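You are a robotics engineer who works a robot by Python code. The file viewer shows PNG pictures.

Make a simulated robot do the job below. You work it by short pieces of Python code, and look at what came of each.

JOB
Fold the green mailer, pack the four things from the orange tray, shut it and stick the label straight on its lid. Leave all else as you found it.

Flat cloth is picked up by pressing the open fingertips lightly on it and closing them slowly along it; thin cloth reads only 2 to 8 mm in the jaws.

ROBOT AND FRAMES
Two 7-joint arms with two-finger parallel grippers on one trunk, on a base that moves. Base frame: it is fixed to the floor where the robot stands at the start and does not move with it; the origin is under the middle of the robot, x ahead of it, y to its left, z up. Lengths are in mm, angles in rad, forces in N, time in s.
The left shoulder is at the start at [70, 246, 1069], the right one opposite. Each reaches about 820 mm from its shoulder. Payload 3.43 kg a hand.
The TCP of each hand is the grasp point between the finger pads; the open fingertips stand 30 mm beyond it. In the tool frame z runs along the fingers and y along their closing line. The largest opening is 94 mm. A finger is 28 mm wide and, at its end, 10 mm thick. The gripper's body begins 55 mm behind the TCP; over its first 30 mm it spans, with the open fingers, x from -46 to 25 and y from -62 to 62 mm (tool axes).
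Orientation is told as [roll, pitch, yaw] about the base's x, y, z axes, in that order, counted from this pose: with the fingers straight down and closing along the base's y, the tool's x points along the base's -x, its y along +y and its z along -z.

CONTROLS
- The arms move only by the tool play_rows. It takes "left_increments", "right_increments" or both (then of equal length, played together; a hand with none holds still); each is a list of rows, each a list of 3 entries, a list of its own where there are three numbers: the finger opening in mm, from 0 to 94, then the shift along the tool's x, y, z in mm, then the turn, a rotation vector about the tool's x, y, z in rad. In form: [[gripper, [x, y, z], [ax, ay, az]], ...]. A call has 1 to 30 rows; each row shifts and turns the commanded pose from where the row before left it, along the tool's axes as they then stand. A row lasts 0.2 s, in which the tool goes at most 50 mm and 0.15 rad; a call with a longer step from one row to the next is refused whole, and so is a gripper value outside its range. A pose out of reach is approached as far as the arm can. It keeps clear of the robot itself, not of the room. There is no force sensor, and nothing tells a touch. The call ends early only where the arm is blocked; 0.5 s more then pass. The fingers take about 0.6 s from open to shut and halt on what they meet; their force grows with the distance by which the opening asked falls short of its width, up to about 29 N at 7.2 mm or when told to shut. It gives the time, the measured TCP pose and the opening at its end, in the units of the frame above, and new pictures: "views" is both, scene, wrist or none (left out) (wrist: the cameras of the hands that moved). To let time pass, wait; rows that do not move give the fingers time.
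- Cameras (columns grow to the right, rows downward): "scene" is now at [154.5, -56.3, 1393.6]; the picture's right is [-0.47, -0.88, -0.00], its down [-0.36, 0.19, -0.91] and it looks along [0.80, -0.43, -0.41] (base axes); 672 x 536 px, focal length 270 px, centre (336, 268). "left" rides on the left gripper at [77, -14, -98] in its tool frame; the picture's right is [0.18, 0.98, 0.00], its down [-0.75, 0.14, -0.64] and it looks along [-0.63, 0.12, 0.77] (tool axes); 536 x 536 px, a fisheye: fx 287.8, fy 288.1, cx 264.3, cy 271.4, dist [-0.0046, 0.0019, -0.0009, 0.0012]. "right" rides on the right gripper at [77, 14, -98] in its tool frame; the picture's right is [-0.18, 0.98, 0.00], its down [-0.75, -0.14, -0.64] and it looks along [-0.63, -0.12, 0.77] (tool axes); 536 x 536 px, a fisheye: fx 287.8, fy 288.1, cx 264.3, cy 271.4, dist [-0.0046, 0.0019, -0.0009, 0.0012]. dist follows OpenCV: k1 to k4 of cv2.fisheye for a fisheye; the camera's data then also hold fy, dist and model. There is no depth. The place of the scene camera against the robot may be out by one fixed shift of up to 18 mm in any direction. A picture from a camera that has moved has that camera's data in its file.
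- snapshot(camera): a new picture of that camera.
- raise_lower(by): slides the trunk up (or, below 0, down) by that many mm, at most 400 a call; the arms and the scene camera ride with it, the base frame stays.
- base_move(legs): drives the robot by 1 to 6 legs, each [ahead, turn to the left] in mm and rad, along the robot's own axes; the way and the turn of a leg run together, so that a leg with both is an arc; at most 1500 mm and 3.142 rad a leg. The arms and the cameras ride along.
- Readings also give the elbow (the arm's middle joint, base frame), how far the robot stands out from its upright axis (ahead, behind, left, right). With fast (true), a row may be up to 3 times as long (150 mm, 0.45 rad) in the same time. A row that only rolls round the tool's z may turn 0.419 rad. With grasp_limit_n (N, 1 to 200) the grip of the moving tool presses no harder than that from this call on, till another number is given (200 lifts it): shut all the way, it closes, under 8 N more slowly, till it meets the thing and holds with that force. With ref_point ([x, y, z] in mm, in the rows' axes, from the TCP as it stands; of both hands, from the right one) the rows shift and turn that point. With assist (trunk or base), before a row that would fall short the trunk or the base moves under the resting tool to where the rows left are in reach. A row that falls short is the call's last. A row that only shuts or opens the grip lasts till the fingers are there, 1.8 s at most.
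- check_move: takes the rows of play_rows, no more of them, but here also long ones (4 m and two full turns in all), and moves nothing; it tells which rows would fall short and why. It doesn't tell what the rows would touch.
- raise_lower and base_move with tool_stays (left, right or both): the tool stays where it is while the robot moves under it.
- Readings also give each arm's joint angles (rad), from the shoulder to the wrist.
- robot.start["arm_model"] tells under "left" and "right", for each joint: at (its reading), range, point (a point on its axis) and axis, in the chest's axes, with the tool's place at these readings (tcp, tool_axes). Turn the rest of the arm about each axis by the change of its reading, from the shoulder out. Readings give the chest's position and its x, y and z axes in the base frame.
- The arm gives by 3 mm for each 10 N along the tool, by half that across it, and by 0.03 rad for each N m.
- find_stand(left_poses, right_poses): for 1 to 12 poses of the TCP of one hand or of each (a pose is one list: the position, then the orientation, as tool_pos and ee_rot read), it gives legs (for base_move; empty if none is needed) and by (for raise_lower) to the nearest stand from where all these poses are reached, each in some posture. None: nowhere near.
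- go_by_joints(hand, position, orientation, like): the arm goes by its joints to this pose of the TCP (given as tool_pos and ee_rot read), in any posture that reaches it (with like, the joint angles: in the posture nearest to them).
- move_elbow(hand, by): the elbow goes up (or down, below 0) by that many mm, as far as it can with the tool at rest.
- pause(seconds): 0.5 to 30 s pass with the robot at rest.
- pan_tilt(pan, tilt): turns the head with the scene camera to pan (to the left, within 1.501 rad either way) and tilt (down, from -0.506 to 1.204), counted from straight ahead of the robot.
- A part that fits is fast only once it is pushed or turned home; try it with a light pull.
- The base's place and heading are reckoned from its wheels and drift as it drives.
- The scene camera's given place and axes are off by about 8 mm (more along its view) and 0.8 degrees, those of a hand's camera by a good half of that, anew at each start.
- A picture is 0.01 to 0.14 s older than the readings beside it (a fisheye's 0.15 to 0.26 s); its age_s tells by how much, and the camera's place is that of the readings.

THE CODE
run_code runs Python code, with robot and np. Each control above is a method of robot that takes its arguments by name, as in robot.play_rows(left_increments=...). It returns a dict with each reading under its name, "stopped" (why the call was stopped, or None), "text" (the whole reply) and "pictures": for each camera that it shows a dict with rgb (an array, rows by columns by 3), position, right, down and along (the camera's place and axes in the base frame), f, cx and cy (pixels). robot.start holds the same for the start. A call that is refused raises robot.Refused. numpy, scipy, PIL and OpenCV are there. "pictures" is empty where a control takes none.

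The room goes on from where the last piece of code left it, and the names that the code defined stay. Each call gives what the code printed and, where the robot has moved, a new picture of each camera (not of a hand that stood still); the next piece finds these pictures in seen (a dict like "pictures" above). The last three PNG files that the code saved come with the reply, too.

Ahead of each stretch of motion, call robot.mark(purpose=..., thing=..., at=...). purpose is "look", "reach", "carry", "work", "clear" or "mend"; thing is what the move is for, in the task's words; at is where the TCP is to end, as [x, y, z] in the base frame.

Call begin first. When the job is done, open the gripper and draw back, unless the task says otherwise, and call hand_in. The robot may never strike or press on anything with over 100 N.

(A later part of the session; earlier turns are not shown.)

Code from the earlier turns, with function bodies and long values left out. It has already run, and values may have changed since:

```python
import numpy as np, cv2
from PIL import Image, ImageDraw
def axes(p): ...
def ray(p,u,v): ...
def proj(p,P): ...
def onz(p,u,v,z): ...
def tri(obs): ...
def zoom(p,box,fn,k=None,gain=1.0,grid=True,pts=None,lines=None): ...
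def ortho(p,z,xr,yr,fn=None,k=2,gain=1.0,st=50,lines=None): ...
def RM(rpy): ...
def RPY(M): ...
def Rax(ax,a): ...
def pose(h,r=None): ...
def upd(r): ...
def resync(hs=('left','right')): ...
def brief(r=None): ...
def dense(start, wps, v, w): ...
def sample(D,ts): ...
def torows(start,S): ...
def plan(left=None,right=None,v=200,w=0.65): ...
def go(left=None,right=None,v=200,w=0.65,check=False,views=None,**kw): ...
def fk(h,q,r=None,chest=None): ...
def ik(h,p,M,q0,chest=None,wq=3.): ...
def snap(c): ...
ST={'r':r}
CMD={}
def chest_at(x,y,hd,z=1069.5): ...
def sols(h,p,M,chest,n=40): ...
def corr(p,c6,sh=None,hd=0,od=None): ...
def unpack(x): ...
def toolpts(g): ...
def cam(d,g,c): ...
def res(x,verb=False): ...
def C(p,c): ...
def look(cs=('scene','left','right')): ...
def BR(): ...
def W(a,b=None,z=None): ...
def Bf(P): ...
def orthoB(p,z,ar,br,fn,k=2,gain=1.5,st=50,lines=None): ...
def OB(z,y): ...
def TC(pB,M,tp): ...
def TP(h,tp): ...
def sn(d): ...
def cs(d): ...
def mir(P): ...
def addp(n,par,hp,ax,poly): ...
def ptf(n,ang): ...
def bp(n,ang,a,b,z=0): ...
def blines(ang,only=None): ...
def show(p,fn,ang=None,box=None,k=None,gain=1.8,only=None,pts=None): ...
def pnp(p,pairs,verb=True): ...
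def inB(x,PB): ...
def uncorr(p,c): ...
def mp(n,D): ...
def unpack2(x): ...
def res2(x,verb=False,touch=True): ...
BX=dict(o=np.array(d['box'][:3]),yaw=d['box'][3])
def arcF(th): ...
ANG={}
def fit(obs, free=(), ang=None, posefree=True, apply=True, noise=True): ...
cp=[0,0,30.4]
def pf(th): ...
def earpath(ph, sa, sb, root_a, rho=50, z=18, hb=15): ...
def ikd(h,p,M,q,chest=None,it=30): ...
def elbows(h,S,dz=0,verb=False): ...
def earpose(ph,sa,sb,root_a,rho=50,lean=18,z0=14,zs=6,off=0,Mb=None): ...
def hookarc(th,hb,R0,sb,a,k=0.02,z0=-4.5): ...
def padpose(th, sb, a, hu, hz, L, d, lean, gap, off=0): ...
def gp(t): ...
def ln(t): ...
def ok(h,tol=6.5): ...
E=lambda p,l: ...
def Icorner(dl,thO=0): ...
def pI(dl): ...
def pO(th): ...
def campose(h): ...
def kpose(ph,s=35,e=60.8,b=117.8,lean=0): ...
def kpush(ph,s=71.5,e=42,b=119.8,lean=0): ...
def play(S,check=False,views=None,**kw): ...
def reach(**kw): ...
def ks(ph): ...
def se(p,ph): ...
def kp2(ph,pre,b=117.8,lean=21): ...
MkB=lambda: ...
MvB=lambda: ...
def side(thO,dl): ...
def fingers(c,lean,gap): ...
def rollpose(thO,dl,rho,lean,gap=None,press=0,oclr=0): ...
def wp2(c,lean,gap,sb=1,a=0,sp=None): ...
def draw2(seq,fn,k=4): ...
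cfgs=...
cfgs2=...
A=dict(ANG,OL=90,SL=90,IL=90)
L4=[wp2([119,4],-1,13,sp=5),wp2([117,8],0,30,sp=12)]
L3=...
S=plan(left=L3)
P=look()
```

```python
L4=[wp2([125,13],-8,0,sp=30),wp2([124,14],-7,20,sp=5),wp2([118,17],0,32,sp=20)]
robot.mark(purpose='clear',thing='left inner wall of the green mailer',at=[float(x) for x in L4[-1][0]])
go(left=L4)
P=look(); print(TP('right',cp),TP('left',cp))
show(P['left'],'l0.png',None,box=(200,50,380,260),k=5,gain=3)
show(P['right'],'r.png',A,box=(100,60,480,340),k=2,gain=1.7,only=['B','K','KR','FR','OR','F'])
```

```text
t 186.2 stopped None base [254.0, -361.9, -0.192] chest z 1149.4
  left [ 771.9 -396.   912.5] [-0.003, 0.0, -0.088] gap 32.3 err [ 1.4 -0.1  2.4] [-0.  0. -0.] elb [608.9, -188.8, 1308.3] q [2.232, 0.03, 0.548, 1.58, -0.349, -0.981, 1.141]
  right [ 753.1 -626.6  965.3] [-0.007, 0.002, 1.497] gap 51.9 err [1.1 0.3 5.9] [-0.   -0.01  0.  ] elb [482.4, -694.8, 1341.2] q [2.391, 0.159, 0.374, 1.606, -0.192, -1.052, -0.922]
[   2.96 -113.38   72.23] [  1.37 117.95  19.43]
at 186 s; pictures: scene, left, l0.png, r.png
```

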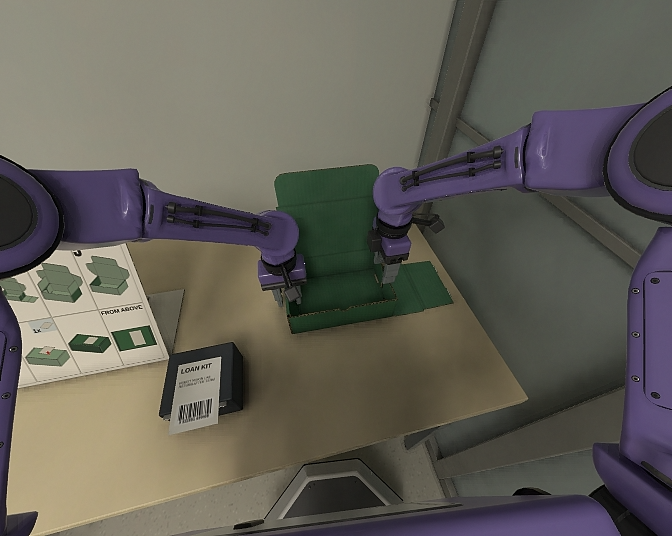

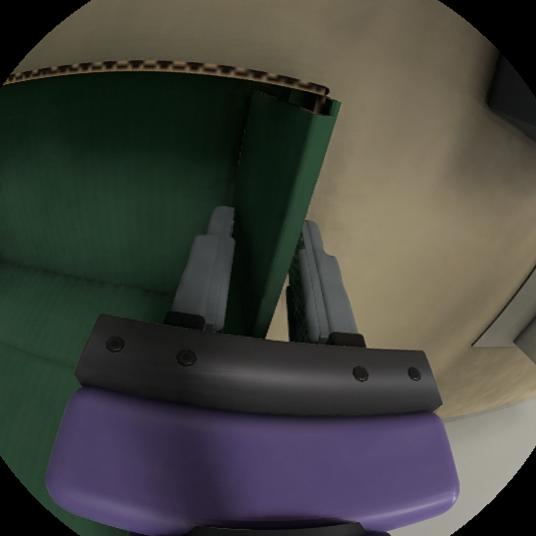

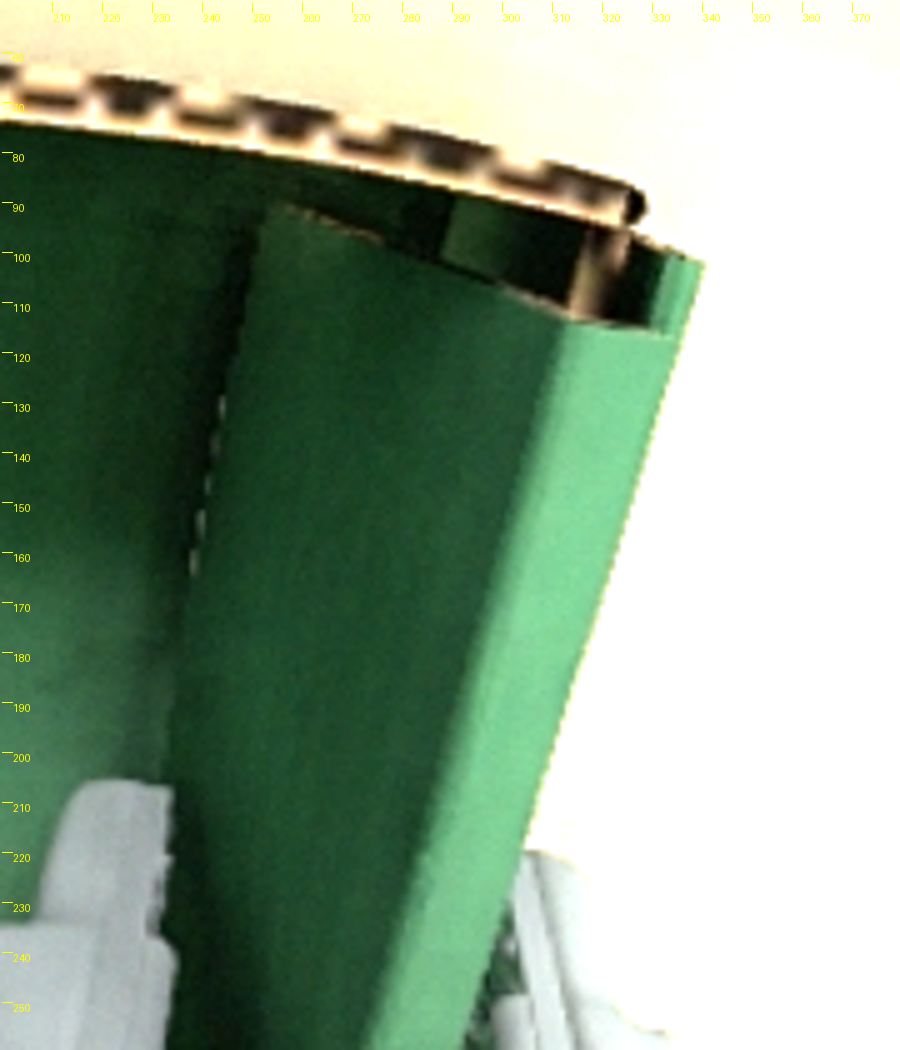

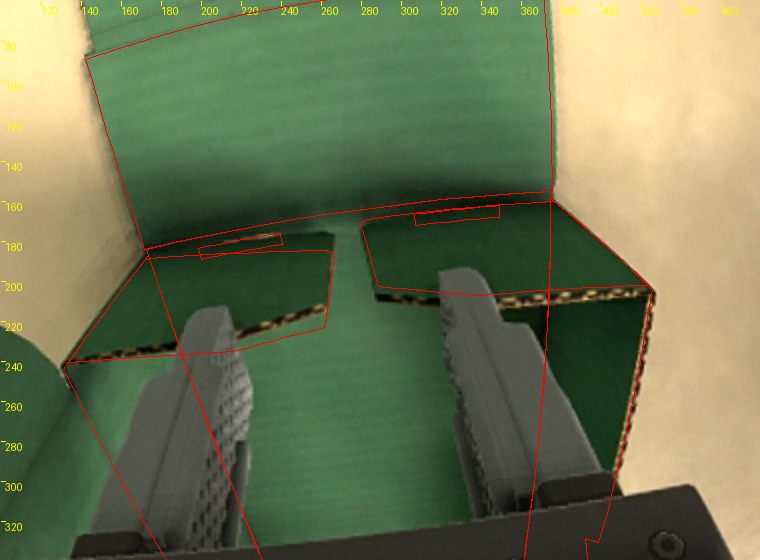

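```python
def wp3(a,b,z,lean,pitch,gap,sp=None,sb=1):
    M=OB([sn(pitch),-sb*cs(pitch)*sn(lean),-cs(pitch)*cs(lean)],[0,cs(lean),-sb*sn(lean)]); w=(TC([a,sb*b,z],M,cp),M,gap)
    return w+(sp,) if sp else w
CMD['left'][0]=CMD['left'][0]+[0.5,-0.3,0.8]
L5=[wp3(8,118.5,19,-4,14,31),wp3(15,120,22,-8,28,28)]
for w_ in L5: print('palm',Bf(w_[0]+w_[1]@[23.5,8,-55]),'tip',Bf(w_[0]+w_[1]@[13.5,-w_[2]/2,30.4]),'cam',Bf(w_[0]+w_[1]@[77,-14,-98]),'outer rib',Bf(w_[0]+w_[1]@[0,w_[2]/2-2.1,-34]))
elbows('left',plan(left=L5)['left'])
if reach(left=L5):
    robot.mark(purpose='reach',thing='top of the left inner wall of the green mailer',at=[float(x) for x in L5[-1][0]])
    go(left=L5,w=0.45)
P=look(); print(TP('right',cp),TP('left',cp),TP('left',[23.5,8,-55]))
show(P['left'],'l0.png',None,k=2,gain=2.2)
show(P['left'],'l.png',A,k=2,gain=2.2)
```

```text
palm [-35.46 121.1   96.55] tip [ -5.1  103.27  14.66] cam [-97.78  97.14 123.72] outer rib [ -7.58 127.51  82.27]
palm [-45.84 118.96  86.86] tip [  3.08 107.02  13.78] cam [-113.27   95.39   96.52] outer rib [-15.23 123.87  79.96]
left dz 0 elbow min y [ 519.78 -288.55 1344.68] max j1 2.5 end [ 519.78 -288.55 1344.68    2.5    -0.4     0.39    1.85   -0.86   -0.47    1.63] emax 0.0
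check 5 rows: every row is in reach
t 188.7 stopped None base [254.0, -361.9, -0.192] chest z 1149.1
  left [ 770.2 -398.3  910.9] [0.15, -0.48, -0.156] gap 28.1 err [-0.9 -0.6 -0.3] [-0.01  0.01  0.  ] elb [562.3, -240.9, 1340.6] q [2.403, -0.192, 0.506, 1.852, -1.126, -0.679, 1.855]
  right [ 753.2 -626.9  965.3] [-0.007, 0.002, 1.495] gap 51.9 err [ 1.2 -0.   5.9] [-0.   -0.01 -0.  ] elb [482.4, -694.8, 1341.2] q [2.391, 0.159, 0.374, 1.606, -0.192, -1.052, -0.92]
[   3.08 -113.67   72.23] [ 14.04 119.18  21.57] [-46.54 118.49  86.68]
at 189 s; pictures: scene, left, l0.png, l.png
```

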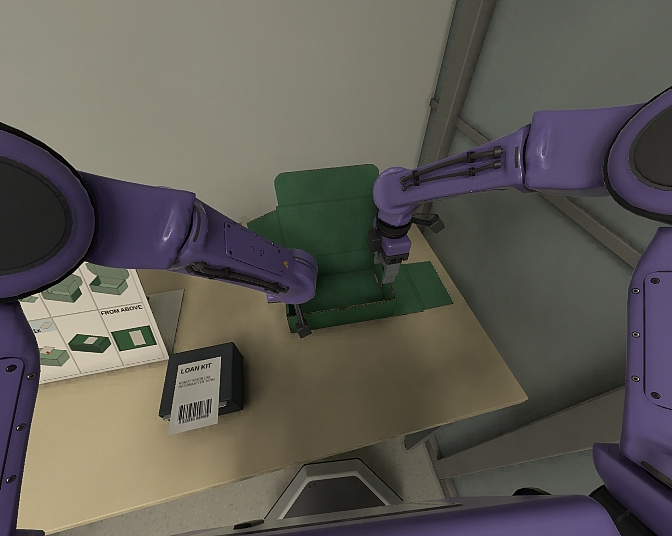

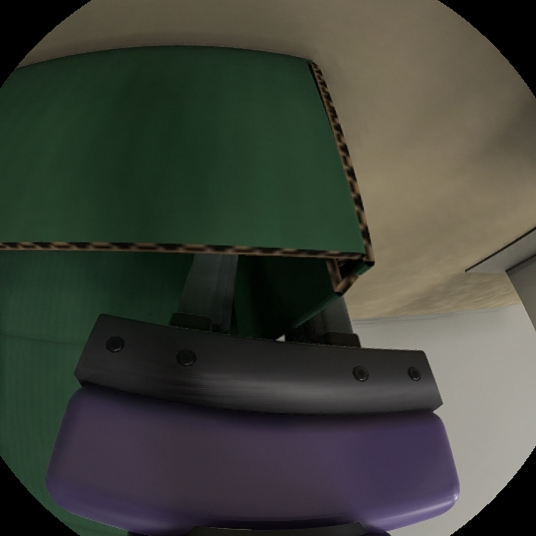

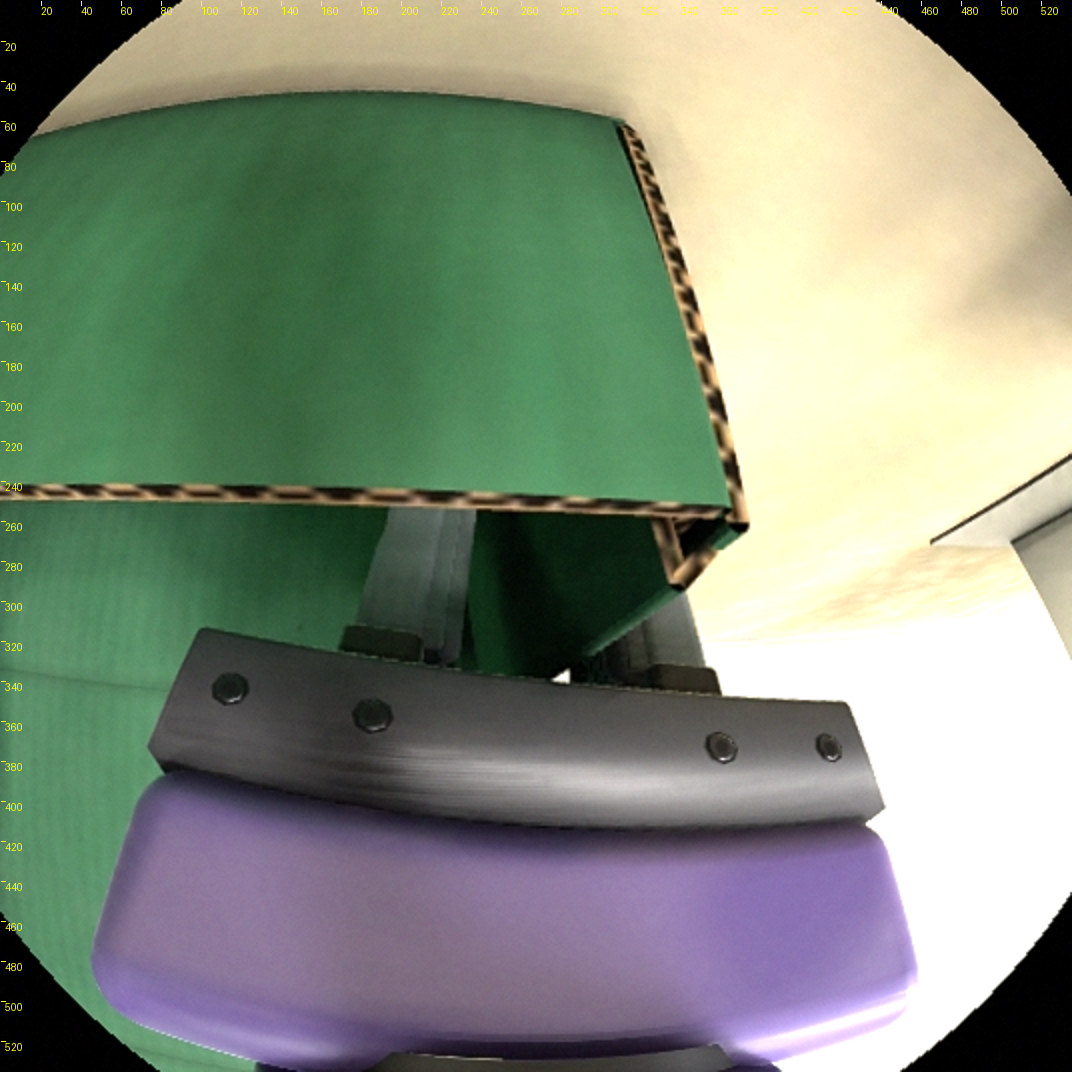

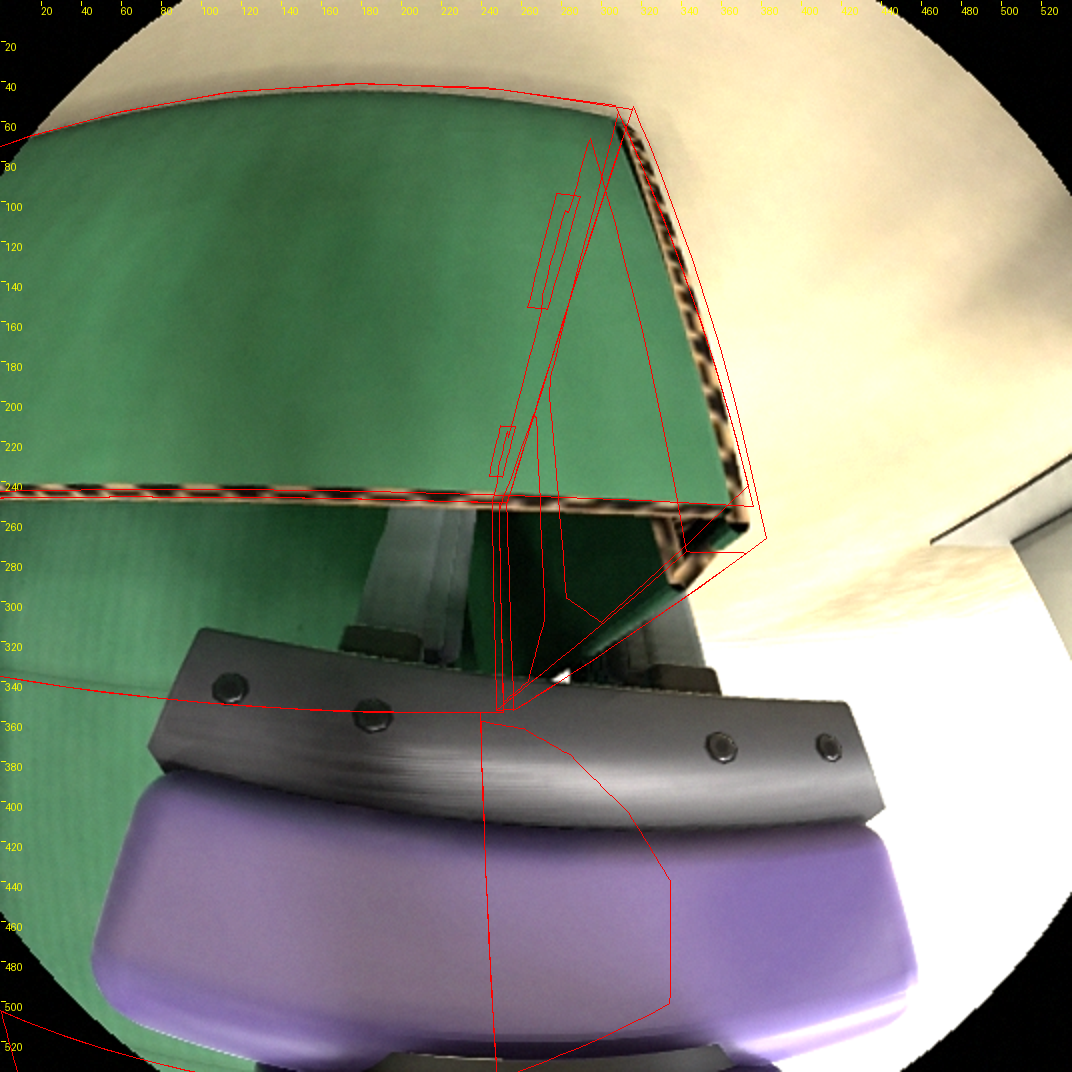

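```python
def ona(p,u,v,a):
    o=Bf(p['position']); d=ray(p,u,v)@BR(); return o+d*(a-o[0])/d[0]
def sect(p,a,br,zr,fn,k=24,gain=2.5):
    bs=np.arange(br[1],br[0],-1/k); zs=np.arange(zr[1],zr[0],-1/k); Z,Bb=np.meshgrid(zs,bs,indexing='ij')
    q=proj(p,W(np.stack([np.full_like(Z,a),Bb,Z],-1))).astype(np.float32)
    im=Image.fromarray(np.clip(cv2.remap(p['rgb'],q[...,0],q[...,1],cv2.INTER_CUBIC).astype(float)*gain,0,255).astype(np.uint8)); d=ImageDraw.Draw(im)
    for b in range(int(br[0])+1,int(br[1]),2): d.text(((br[1]-b)*k-8,2),str(b),fill=(255,0,0)); d.line([(br[1]-b)*k,12,(br[1]-b)*k,20],fill=(255,0,0))
    for z in range(int(zr[0])+1,int(zr[1]),2): d.text((2,(zr[1]-z)*k-5),str(z),fill=(255,0,0)); d.line([20,(zr[1]-z)*k,28,(zr[1]-z)*k],fill=(255,0,0))
    im.save(fn)
sect(P['left'],-74.5,(100,131),(62,93),'c.png')
```

```text
at 189 s; pictures: c.png
```

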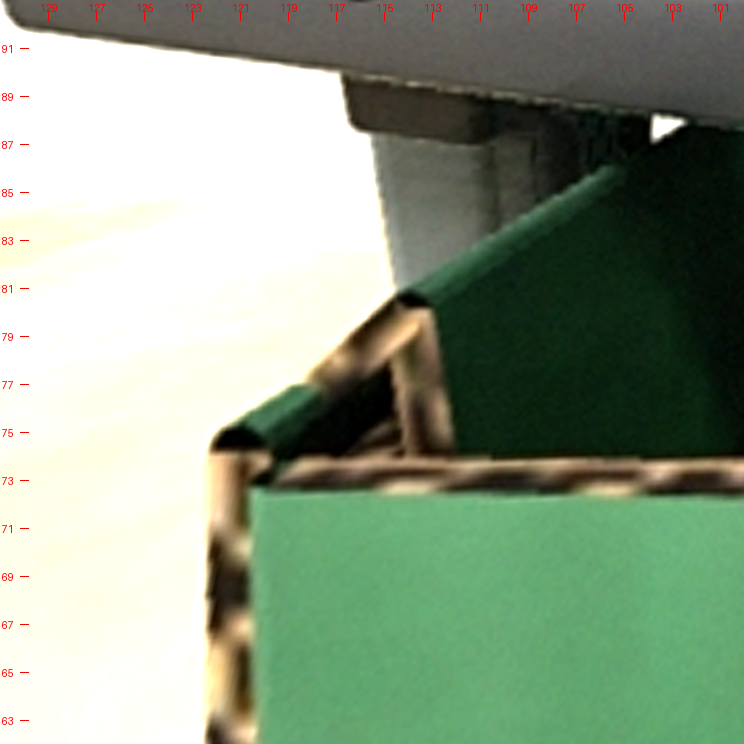

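```python
def palm(zp,gap,sp,lean=-8,pitch=32,a=-46,b=117.5,sb=1):
    M=wp3(0,0,0,lean,pitch,0,sb=sb)[1]; return (TC([a,sb*b,zp],M,[23.5,sb*8,-55]),M,gap,sp)
w_=palm(83,0,10); print('tip',Bf(w_[0]+w_[1]@[13.5,-10,30.4]),'ctr',Bf(w_[0]+w_[1]@cp),'cam',Bf(w_[0]+w_[1]@[77,-14,-98]),'outer rib',Bf(w_[0]+w_[1]@[0,10-2.1,-40]))
L6=[palm(84,22,15,b=120),palm(81,17,8,b=121),palm(72,17,14,b=121)]
if reach(left=L6):
    robot.mark(purpose='work',thing='top of the left inner wall of the green mailer',at=[float(x) for x in L6[-1][0]])
    go(left=L6,w=0.3)
P=look(); print(TP('right',cp),TP('left',cp),TP('left',[23.5,8,-55]),TP('left',[13.5,-10,30.4]))
sect(P['left'],-74.5,(100,131),(62,93),'c.png')
show(P['left'],'l0.png',None,box=(150,200,450,420),k=3,gain=2.2)
```

```text
tip [  7.74 109.02  14.02] ctr [ 19.18 117.92  22.5 ] cam [-114.16   94.58   87.97] outer rib [-18.12 117.44  82.72]
check 8 rows: every row is in reach
t 190.6 stopped None base [254.0, -361.9, -0.192] chest z 1148.5
  left [ 774.2 -395.1  907.1] [0.147, -0.545, -0.173] gap 19.2 err [0.6 1.3 7.4] [-0.01  0.01 -0.01] elb [570.5, -233.6, 1335.7] q [2.368, -0.145, 0.529, 1.885, -1.344, -0.724, 2.04]
  right [ 753.2 -626.5  965.2] [-0.01, 0.002, 1.497] gap 52.2 err [1.2 0.4 5.8] [-0.   -0.01  0.  ] elb [483.6, -694.3, 1338.9] q [2.388, 0.161, 0.372, 1.604, -0.195, -1.047, -0.923]
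[   3.14 -113.27   72.13] [ 19.5  122.24  18.72] [-45.16 123.19  79.78] [  7.9  113.31  10.47]
at 191 s; pictures: scene, left, c.png, l0.png
```

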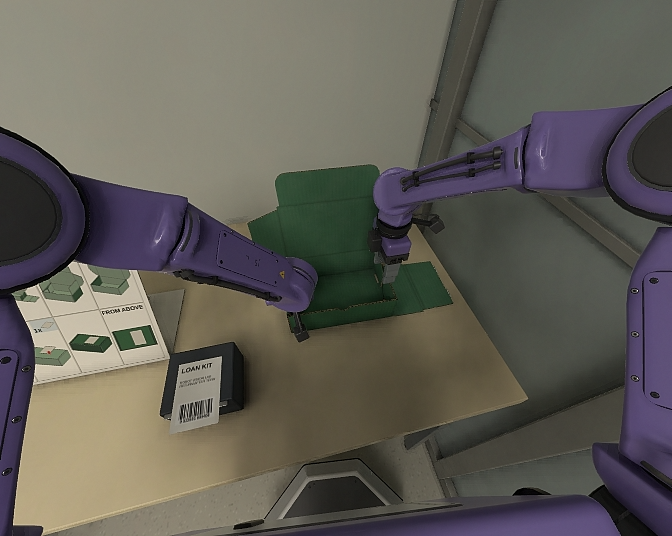

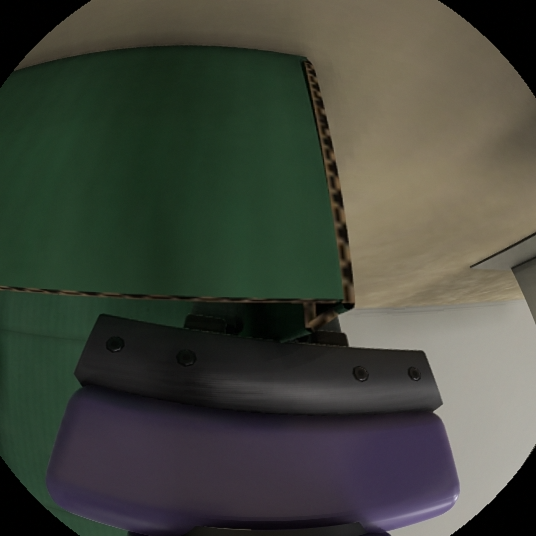

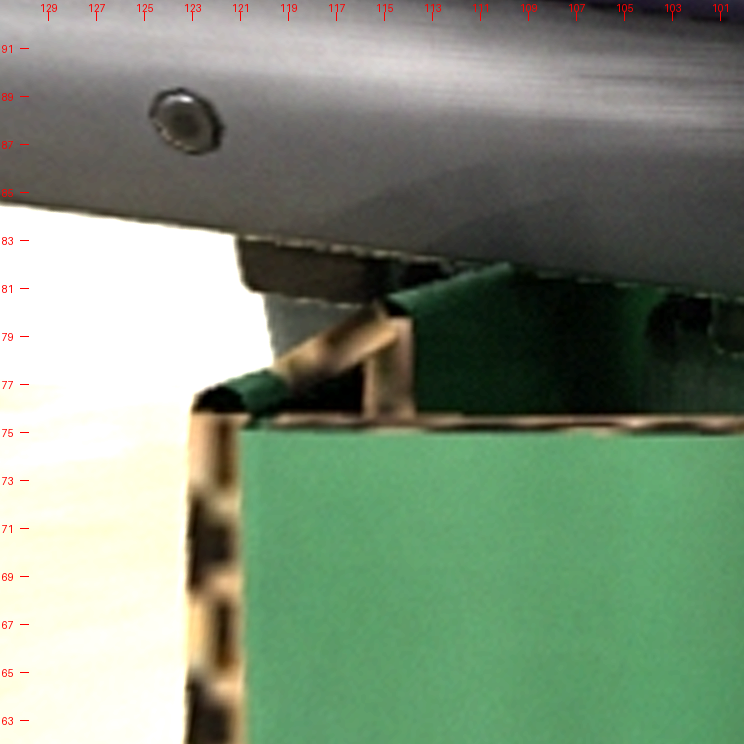

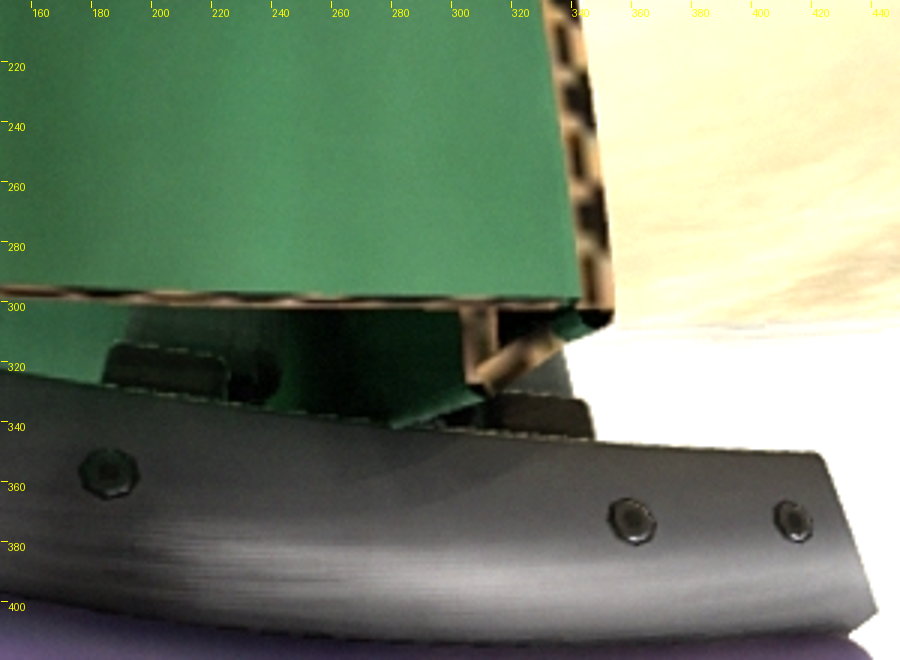

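```python
L6=[palm(64,17,10,b=120.5)]
robot.mark(purpose='work',thing='top of the left inner wall of the green mailer',at=[float(x) for x in L6[-1][0]])
go(left=L6,w=0.3)
P=look(); print(TP('right',cp),TP('left',cp),TP('left',[23.5,8,-55]),TP('left',[13.5,-10,30.4]))
sect(P['left'],-74.5,(100,131),(62,93),'c.png')
show(P['left'],'l0.png',None,box=(150,200,450,420),k=3,gain=2.2)
```

```text
t 192.2 stopped None base [254.0, -361.9, -0.192] chest z 1148.9
  left [ 772.  -394.2  904.5] [0.15, -0.533, -0.168] gap 19.7 err [-1.5  2.7 12.8] [-0.01  0.02 -0.  ] elb [575.9, -235.2, 1330.5] q [2.354, -0.15, 0.527, 1.871, -1.323, -0.73, 2.025]
  right [ 751.8 -625.   964.9] [-0.009, 0.003, 1.497] gap 52.2 err [-0.2  1.9  5.5] [-0.   -0.01  0.  ] elb [483.6, -694.3, 1338.9] q [2.386, 0.159, 0.372, 1.604, -0.195, -1.049, -0.923]
[   1.59 -111.92   71.83] [ 16.9  123.14  15.94] [-47.04 123.45  77.76] [  5.27 114.16   7.8 ]
at 192 s; pictures: scene, left, c.png, l0.png
```

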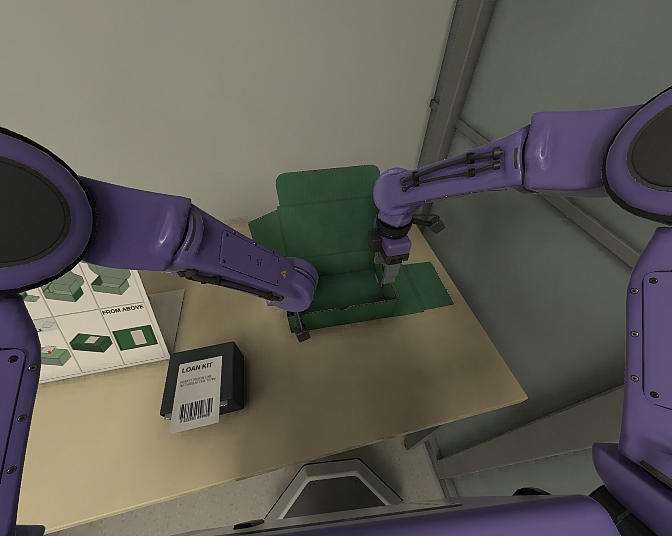

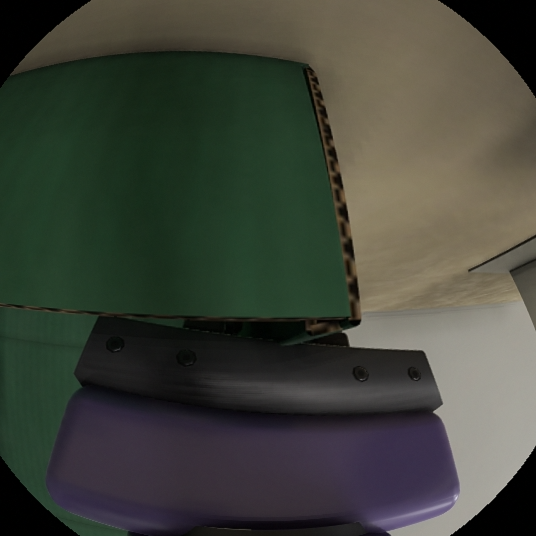

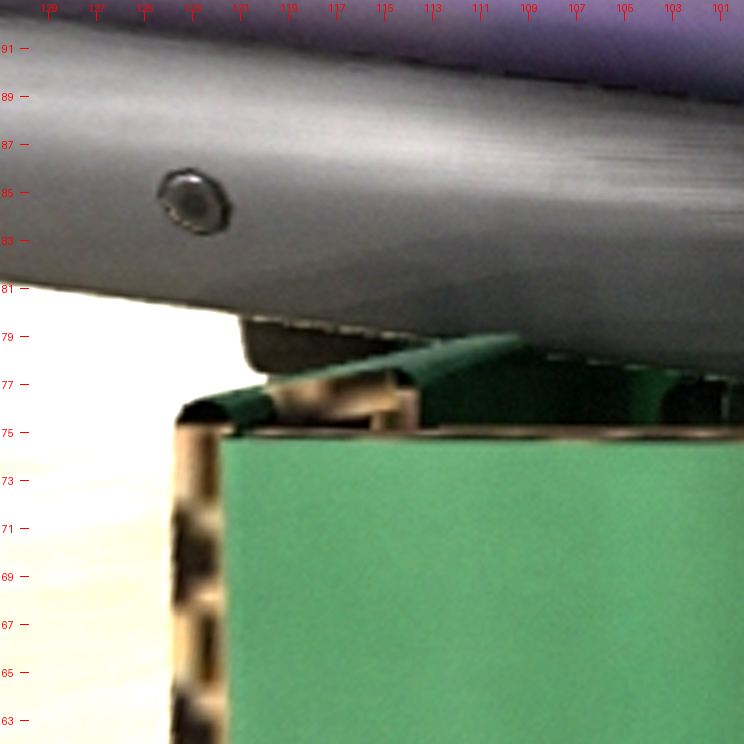

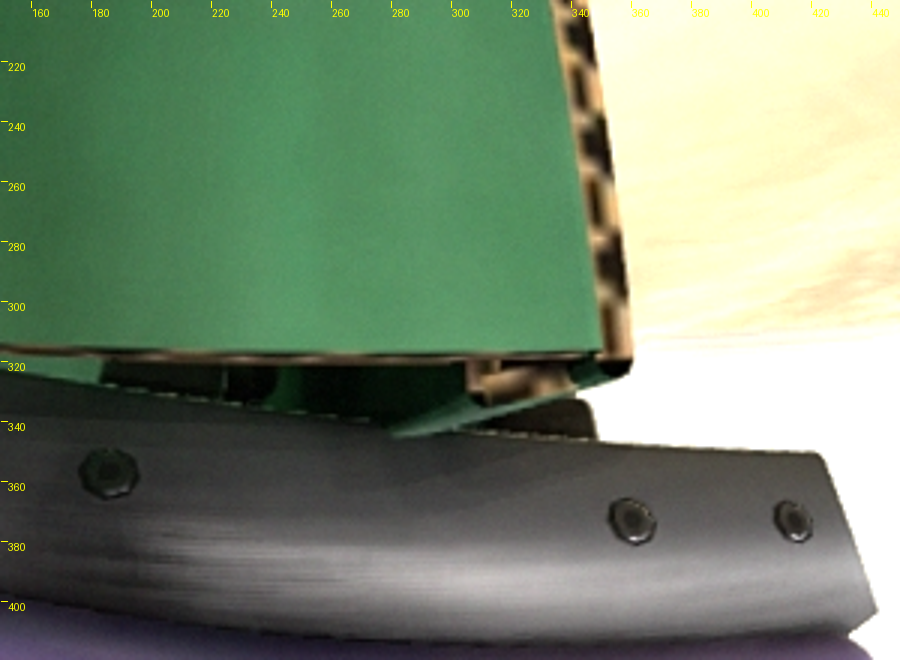

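```python
L6=[palm(61,17,10,b=120)]
robot.mark(purpose='work',thing='top of the left inner wall of the green mailer',at=[float(x) for x in L6[-1][0]])
go(left=L6,w=0.3); P0=look(['left']); sect(P0['left'],-74.5,(100,131),(62,93),'c0.png')
L7=[palm(77,17,30,b=121),palm(79,30,6,b=119.5),palm(88,42,25,b=118)]
robot.mark(purpose='clear',thing='left inner wall of the green mailer',at=[float(x) for x in L7[-1][0]])
go(left=L7,w=0.3)
P=look(); print(TP('right',cp),TP('left',cp))
sect(P['left'],-74.5,(100,131),(62,93),'c.png')
show(P['left'],'l0.png',None,box=(150,200,450,420),k=3,gain=2.8)
```

```text
t 193.1 stopped None base [254.0, -361.9, -0.192] chest z 1148.9
  left [ 771.2 -394.5  902.3] [0.146, -0.527, -0.166] gap 19.6 err [-2.3  2.9 13.6] [-0.01  0.03 -0.  ] elb [576.0, -235.0, 1330.4] q [2.351, -0.147, 0.527, 1.868, -1.318, -0.726, 2.014]
  right [ 751.4 -624.9  964.9] [-0.009, 0.003, 1.497] gap 51.9 err [-0.6  2.   5.5] [-0.   -0.01  0.  ] elb [483.6, -694.3, 1338.9] q [2.386, 0.159, 0.372, 1.604, -0.195, -1.049, -0.923]
t 196.0 stopped None base [254.0, -361.9, -0.192] chest z 1149.3
  left [ 773.6 -400.   916.6] [0.166, -0.554, -0.174] gap 42.1 err [ 0.3 -0.7  0.9] [ 0. -0.  0.] elb [566.9, -233.5, 1339.9] q [2.388, -0.155, 0.546, 1.876, -1.297, -0.757, 2.021]
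  right [ 751.5 -624.9  964.9] [-0.006, 0.001, 1.499] gap 51.9 err [-0.5  2.   5.5] [-0.   -0.01  0.  ] elb [479.8, -694.5, 1343.2] q [2.391, 0.161, 0.372, 1.609, -0.192, -1.051, -0.922]
[   1.19 -111.79   71.83] [ 19.56 117.85  28.44]
at 196 s; pictures: scene, left, c0.png, c.png, l0.png
```

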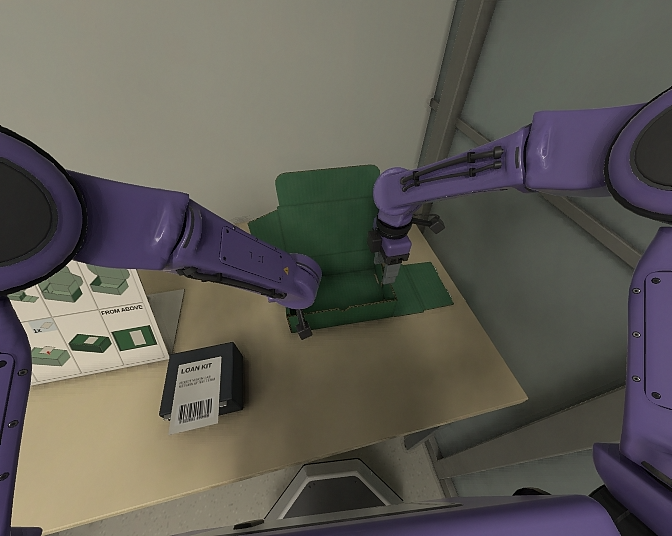

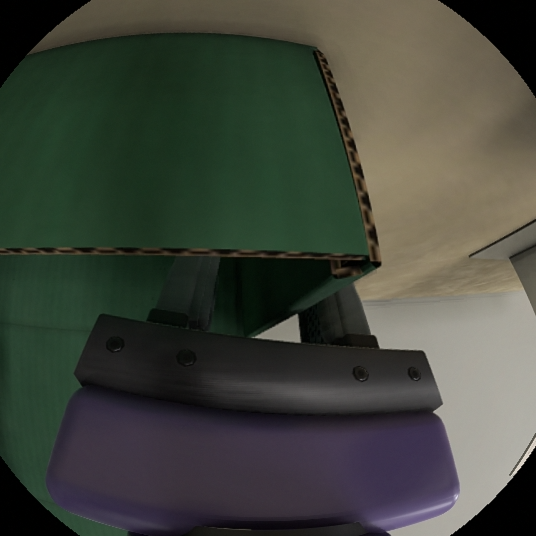

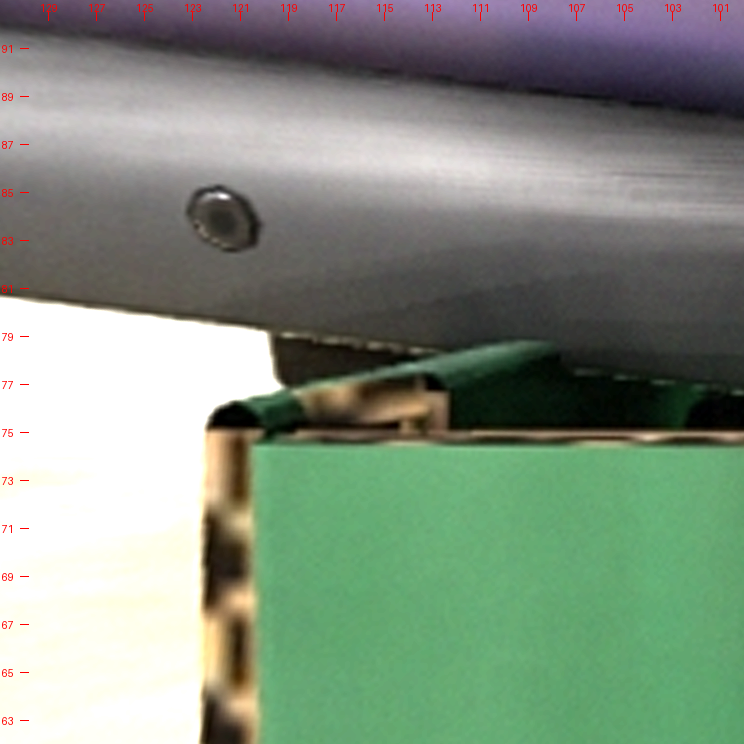

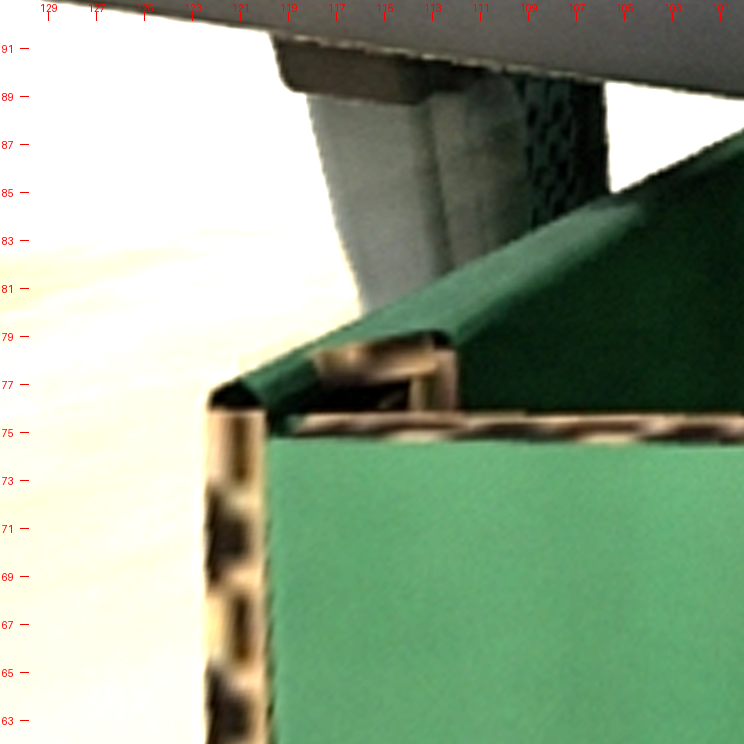

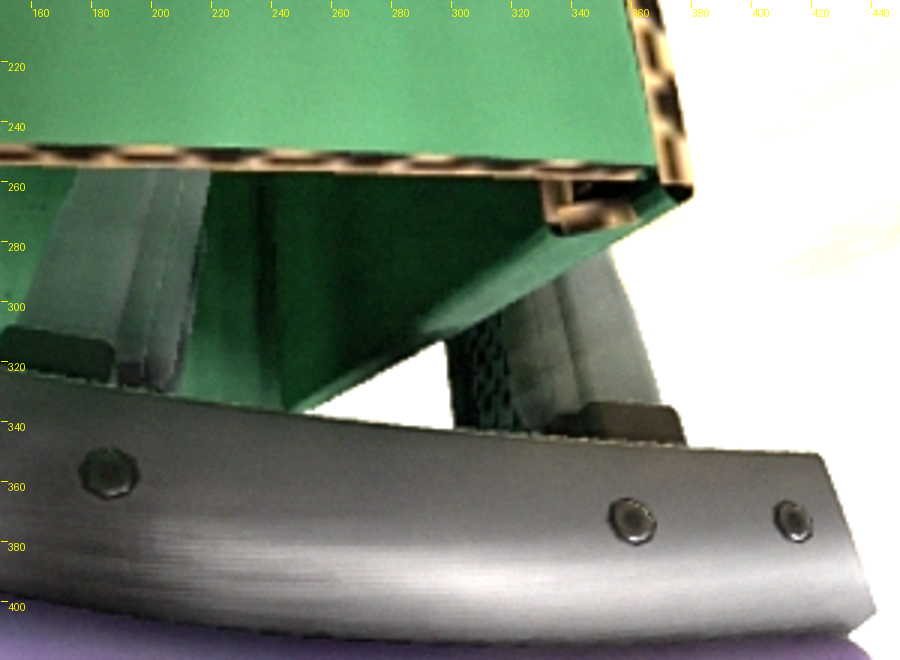

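```python
ANG.update(OL=90,SL=83,IL=97)
def edge2(thO,dl): 
    H,E,J,T_,al=side(thO,dl); return T_+1.3*np.array([sn(al),-cs(al)]),al
def hookI(thO,dl,pre=3,sp=None,gap=94,dz=-2.5,lean=3,sb=-1,a=0):
    T_,al=edge2(thO,dl); M=OB([0,-sb*sn(lean),-cs(lean)],[0,1,0]); q=T_-pre*np.array([cs(al),sn(al)])*[1,0]+[0,dz]
    return (TC([a,sb*q[0],q[1]],M,[0,sb*(gap/2+1),30.4]),M,gap)+((sp,) if sp else ())
def rightplan():
    Mk=MkB()
    W0=[(TC([0,-155,90],Mk,cp),Mk,24),(TC([0,-155,25],Mk,cp),Mk,24),(TC([0,-70,25],Mk,cp),Mk,94),(TC([0,-90,95],Mk,cp),Mk,60)]
    W1=[hookI(0,0,pre=-6,dz=60),hookI(0,0),hookI(10,22),hookI(25,45),wp2([290,95],10,0,sb=-1),wp2([290,30],15,0,sb=-1)]
    W2=[wp2(*rollpose(*c),sb=-1) for c in cfgs[1:5]+cfgs2]
    W3=[palm(80,20,30,sb=-1,b=121)]
    return W0,W1,W2,W3
o0=BX['o'].copy(); y0=BX['yaw']
for dx,dy,dyaw in[(0,165,0),(10,175,0),(30,175,0)]:
    BX['o']=o0.copy(); BX['yaw']=y0; W0=rightplan()[0]
    BX['o']=o0+[dx,dy,0]; BX['yaw']=y0+dyaw; _,W1,W2,W3=rightplan()
    print(dx,dy); 
    for ww in(W0,W0+W1,W0+W1+W2,W0+W1+W2+W3): elbows('right',plan(right=ww)['right'])
BX['o']=o0; BX['yaw']=y0; print(o0,y0)
```

```text
0 165
right dz 0 elbow min y [ 467.79 -715.58 1343.42] max j1 2.43 end [ 475.06 -681.77 1350.18    2.43    0.13    0.41    1.6    -0.14   -1.12   -0.86] emax 0.0
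right dz 0 elbow min y [ 467.95 -715.58 1343.26] max j1 2.56 end [ 485.67 -690.35 1335.81    2.37    0.12    0.13    1.67    0.35   -0.86    0.04] emax 0.1
right dz 0 elbow min y [ 468.   -715.58 1343.21] max j1 2.56 end [ 498.94 -536.73 1316.49    2.36   -0.4     0.31    1.49    0.38   -0.91    0.54] emax 0.1
right dz 0 elbow min y [ 468.36 -715.56 1342.86] max j1 2.56 end [ 478.11 -527.84 1337.41    2.47   -0.4     0.5     1.83   -1.23   -0.48    1.84] emax 0.2
10 175
right dz 0 elbow min y [ 467.79 -715.58 1343.42] max j1 2.43 end [ 475.06 -681.77 1350.18    2.43    0.13    0.41    1.6    -0.14   -1.12   -0.86] emax 0.0
right dz 0 elbow min y [ 467.95 -715.58 1343.26] max j1 2.53 end [ 491.59 -683.7  1331.44    2.35    0.1     0.14    1.63    0.36   -0.88    0.06] emax 0.2
right dz 0 elbow min y [ 468.   -715.58 1343.21] max j1 2.53 end [ 505.26 -537.74 1308.12    2.32   -0.4     0.32    1.42    0.34   -0.95    0.59] emax 0.2
right dz 0 elbow min y [ 468.36 -715.56 1342.86] max j1 2.53 end [ 484.36 -528.78 1330.85    2.43   -0.4     0.51    1.77   -1.18   -0.52    1.79] emax 0.2
30 175
right dz 0 elbow min y [ 467.79 -715.58 1343.42] max j1 2.43 end [ 475.06 -681.77 1350.18    2.43    0.13    0.41    1.6    -0.14   -1.12   -0.86] emax 0.0
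right dz 0 elbow min y [ 467.95 -715.58 1343.26] max j1 2.47 end [ 501.52 -681.21 1319.82    2.3     0.08    0.15    1.53    0.38   -0.93    0.09] emax 0.2
right dz 0 elbow min y [ 468.   -715.58 1343.21] max j1 2.47 end [ 515.21 -540.19 1293.87    2.25   -0.4     0.3     1.31    0.34   -1.01    0.62] emax 0.2
right dz 0 elbow min y [ 468.36 -715.56 1342.86] max j1 2.47 end [ 492.85 -531.05 1321.66    2.38   -0.4     0.49    1.69   -1.11   -0.53    1.7 ] emax 0.2
[ 760.24 -513.47  862.67] -0.0872948820645064
at 196 s; pictures: none, as the robot has not moved
```

```python
L8=[wp3(8,118,36,-3,14,36),wp3(0,118,38,0,0,24)]
robot.mark(purpose='reach',thing='left wall of the green mailer',at=[float(x) for x in L8[-1][0]])
go(left=L8,w=0.55)
P=look(); print(TP('right',cp),TP('left',cp))
show(P['left'],'l0.png',None,box=(200,40,380,260),k=5,gain=3)
show(P['left'],'l.png',ANG,box=(200,40,380,260),k=5,gain=3)
show(P['scene'],'s.png',ANG,box=(210,130,470,350),k=5,gain=1.5)
```

```text
t 198.5 stopped None base [254.0, -361.8, -0.192] chest z 1149.2
  left [ 769.5 -395.8  931.5] [-0.001, 0.002, -0.093] gap 24.0 err [-1.   0.1  0.4] [-0.    0.   -0.01] elb [624.3, -142.9, 1286.6] q [2.14, 0.211, 0.764, 1.587, -0.583, -1.176, 1.36]
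  right [ 751.6 -625.   964.8] [-0.006, 0.003, 1.499] gap 51.9 err [-0.4  1.9  5.4] [-0.   -0.01  0.  ] elb [483.1, -693.6, 1341.2] q [2.391, 0.159, 0.374, 1.609, -0.192, -1.052, -0.922]
[   1.3  -111.94   71.73] [ -1.1  118.    38.43]
at 199 s; pictures: scene, left, l0.png, l.png, s.png
```

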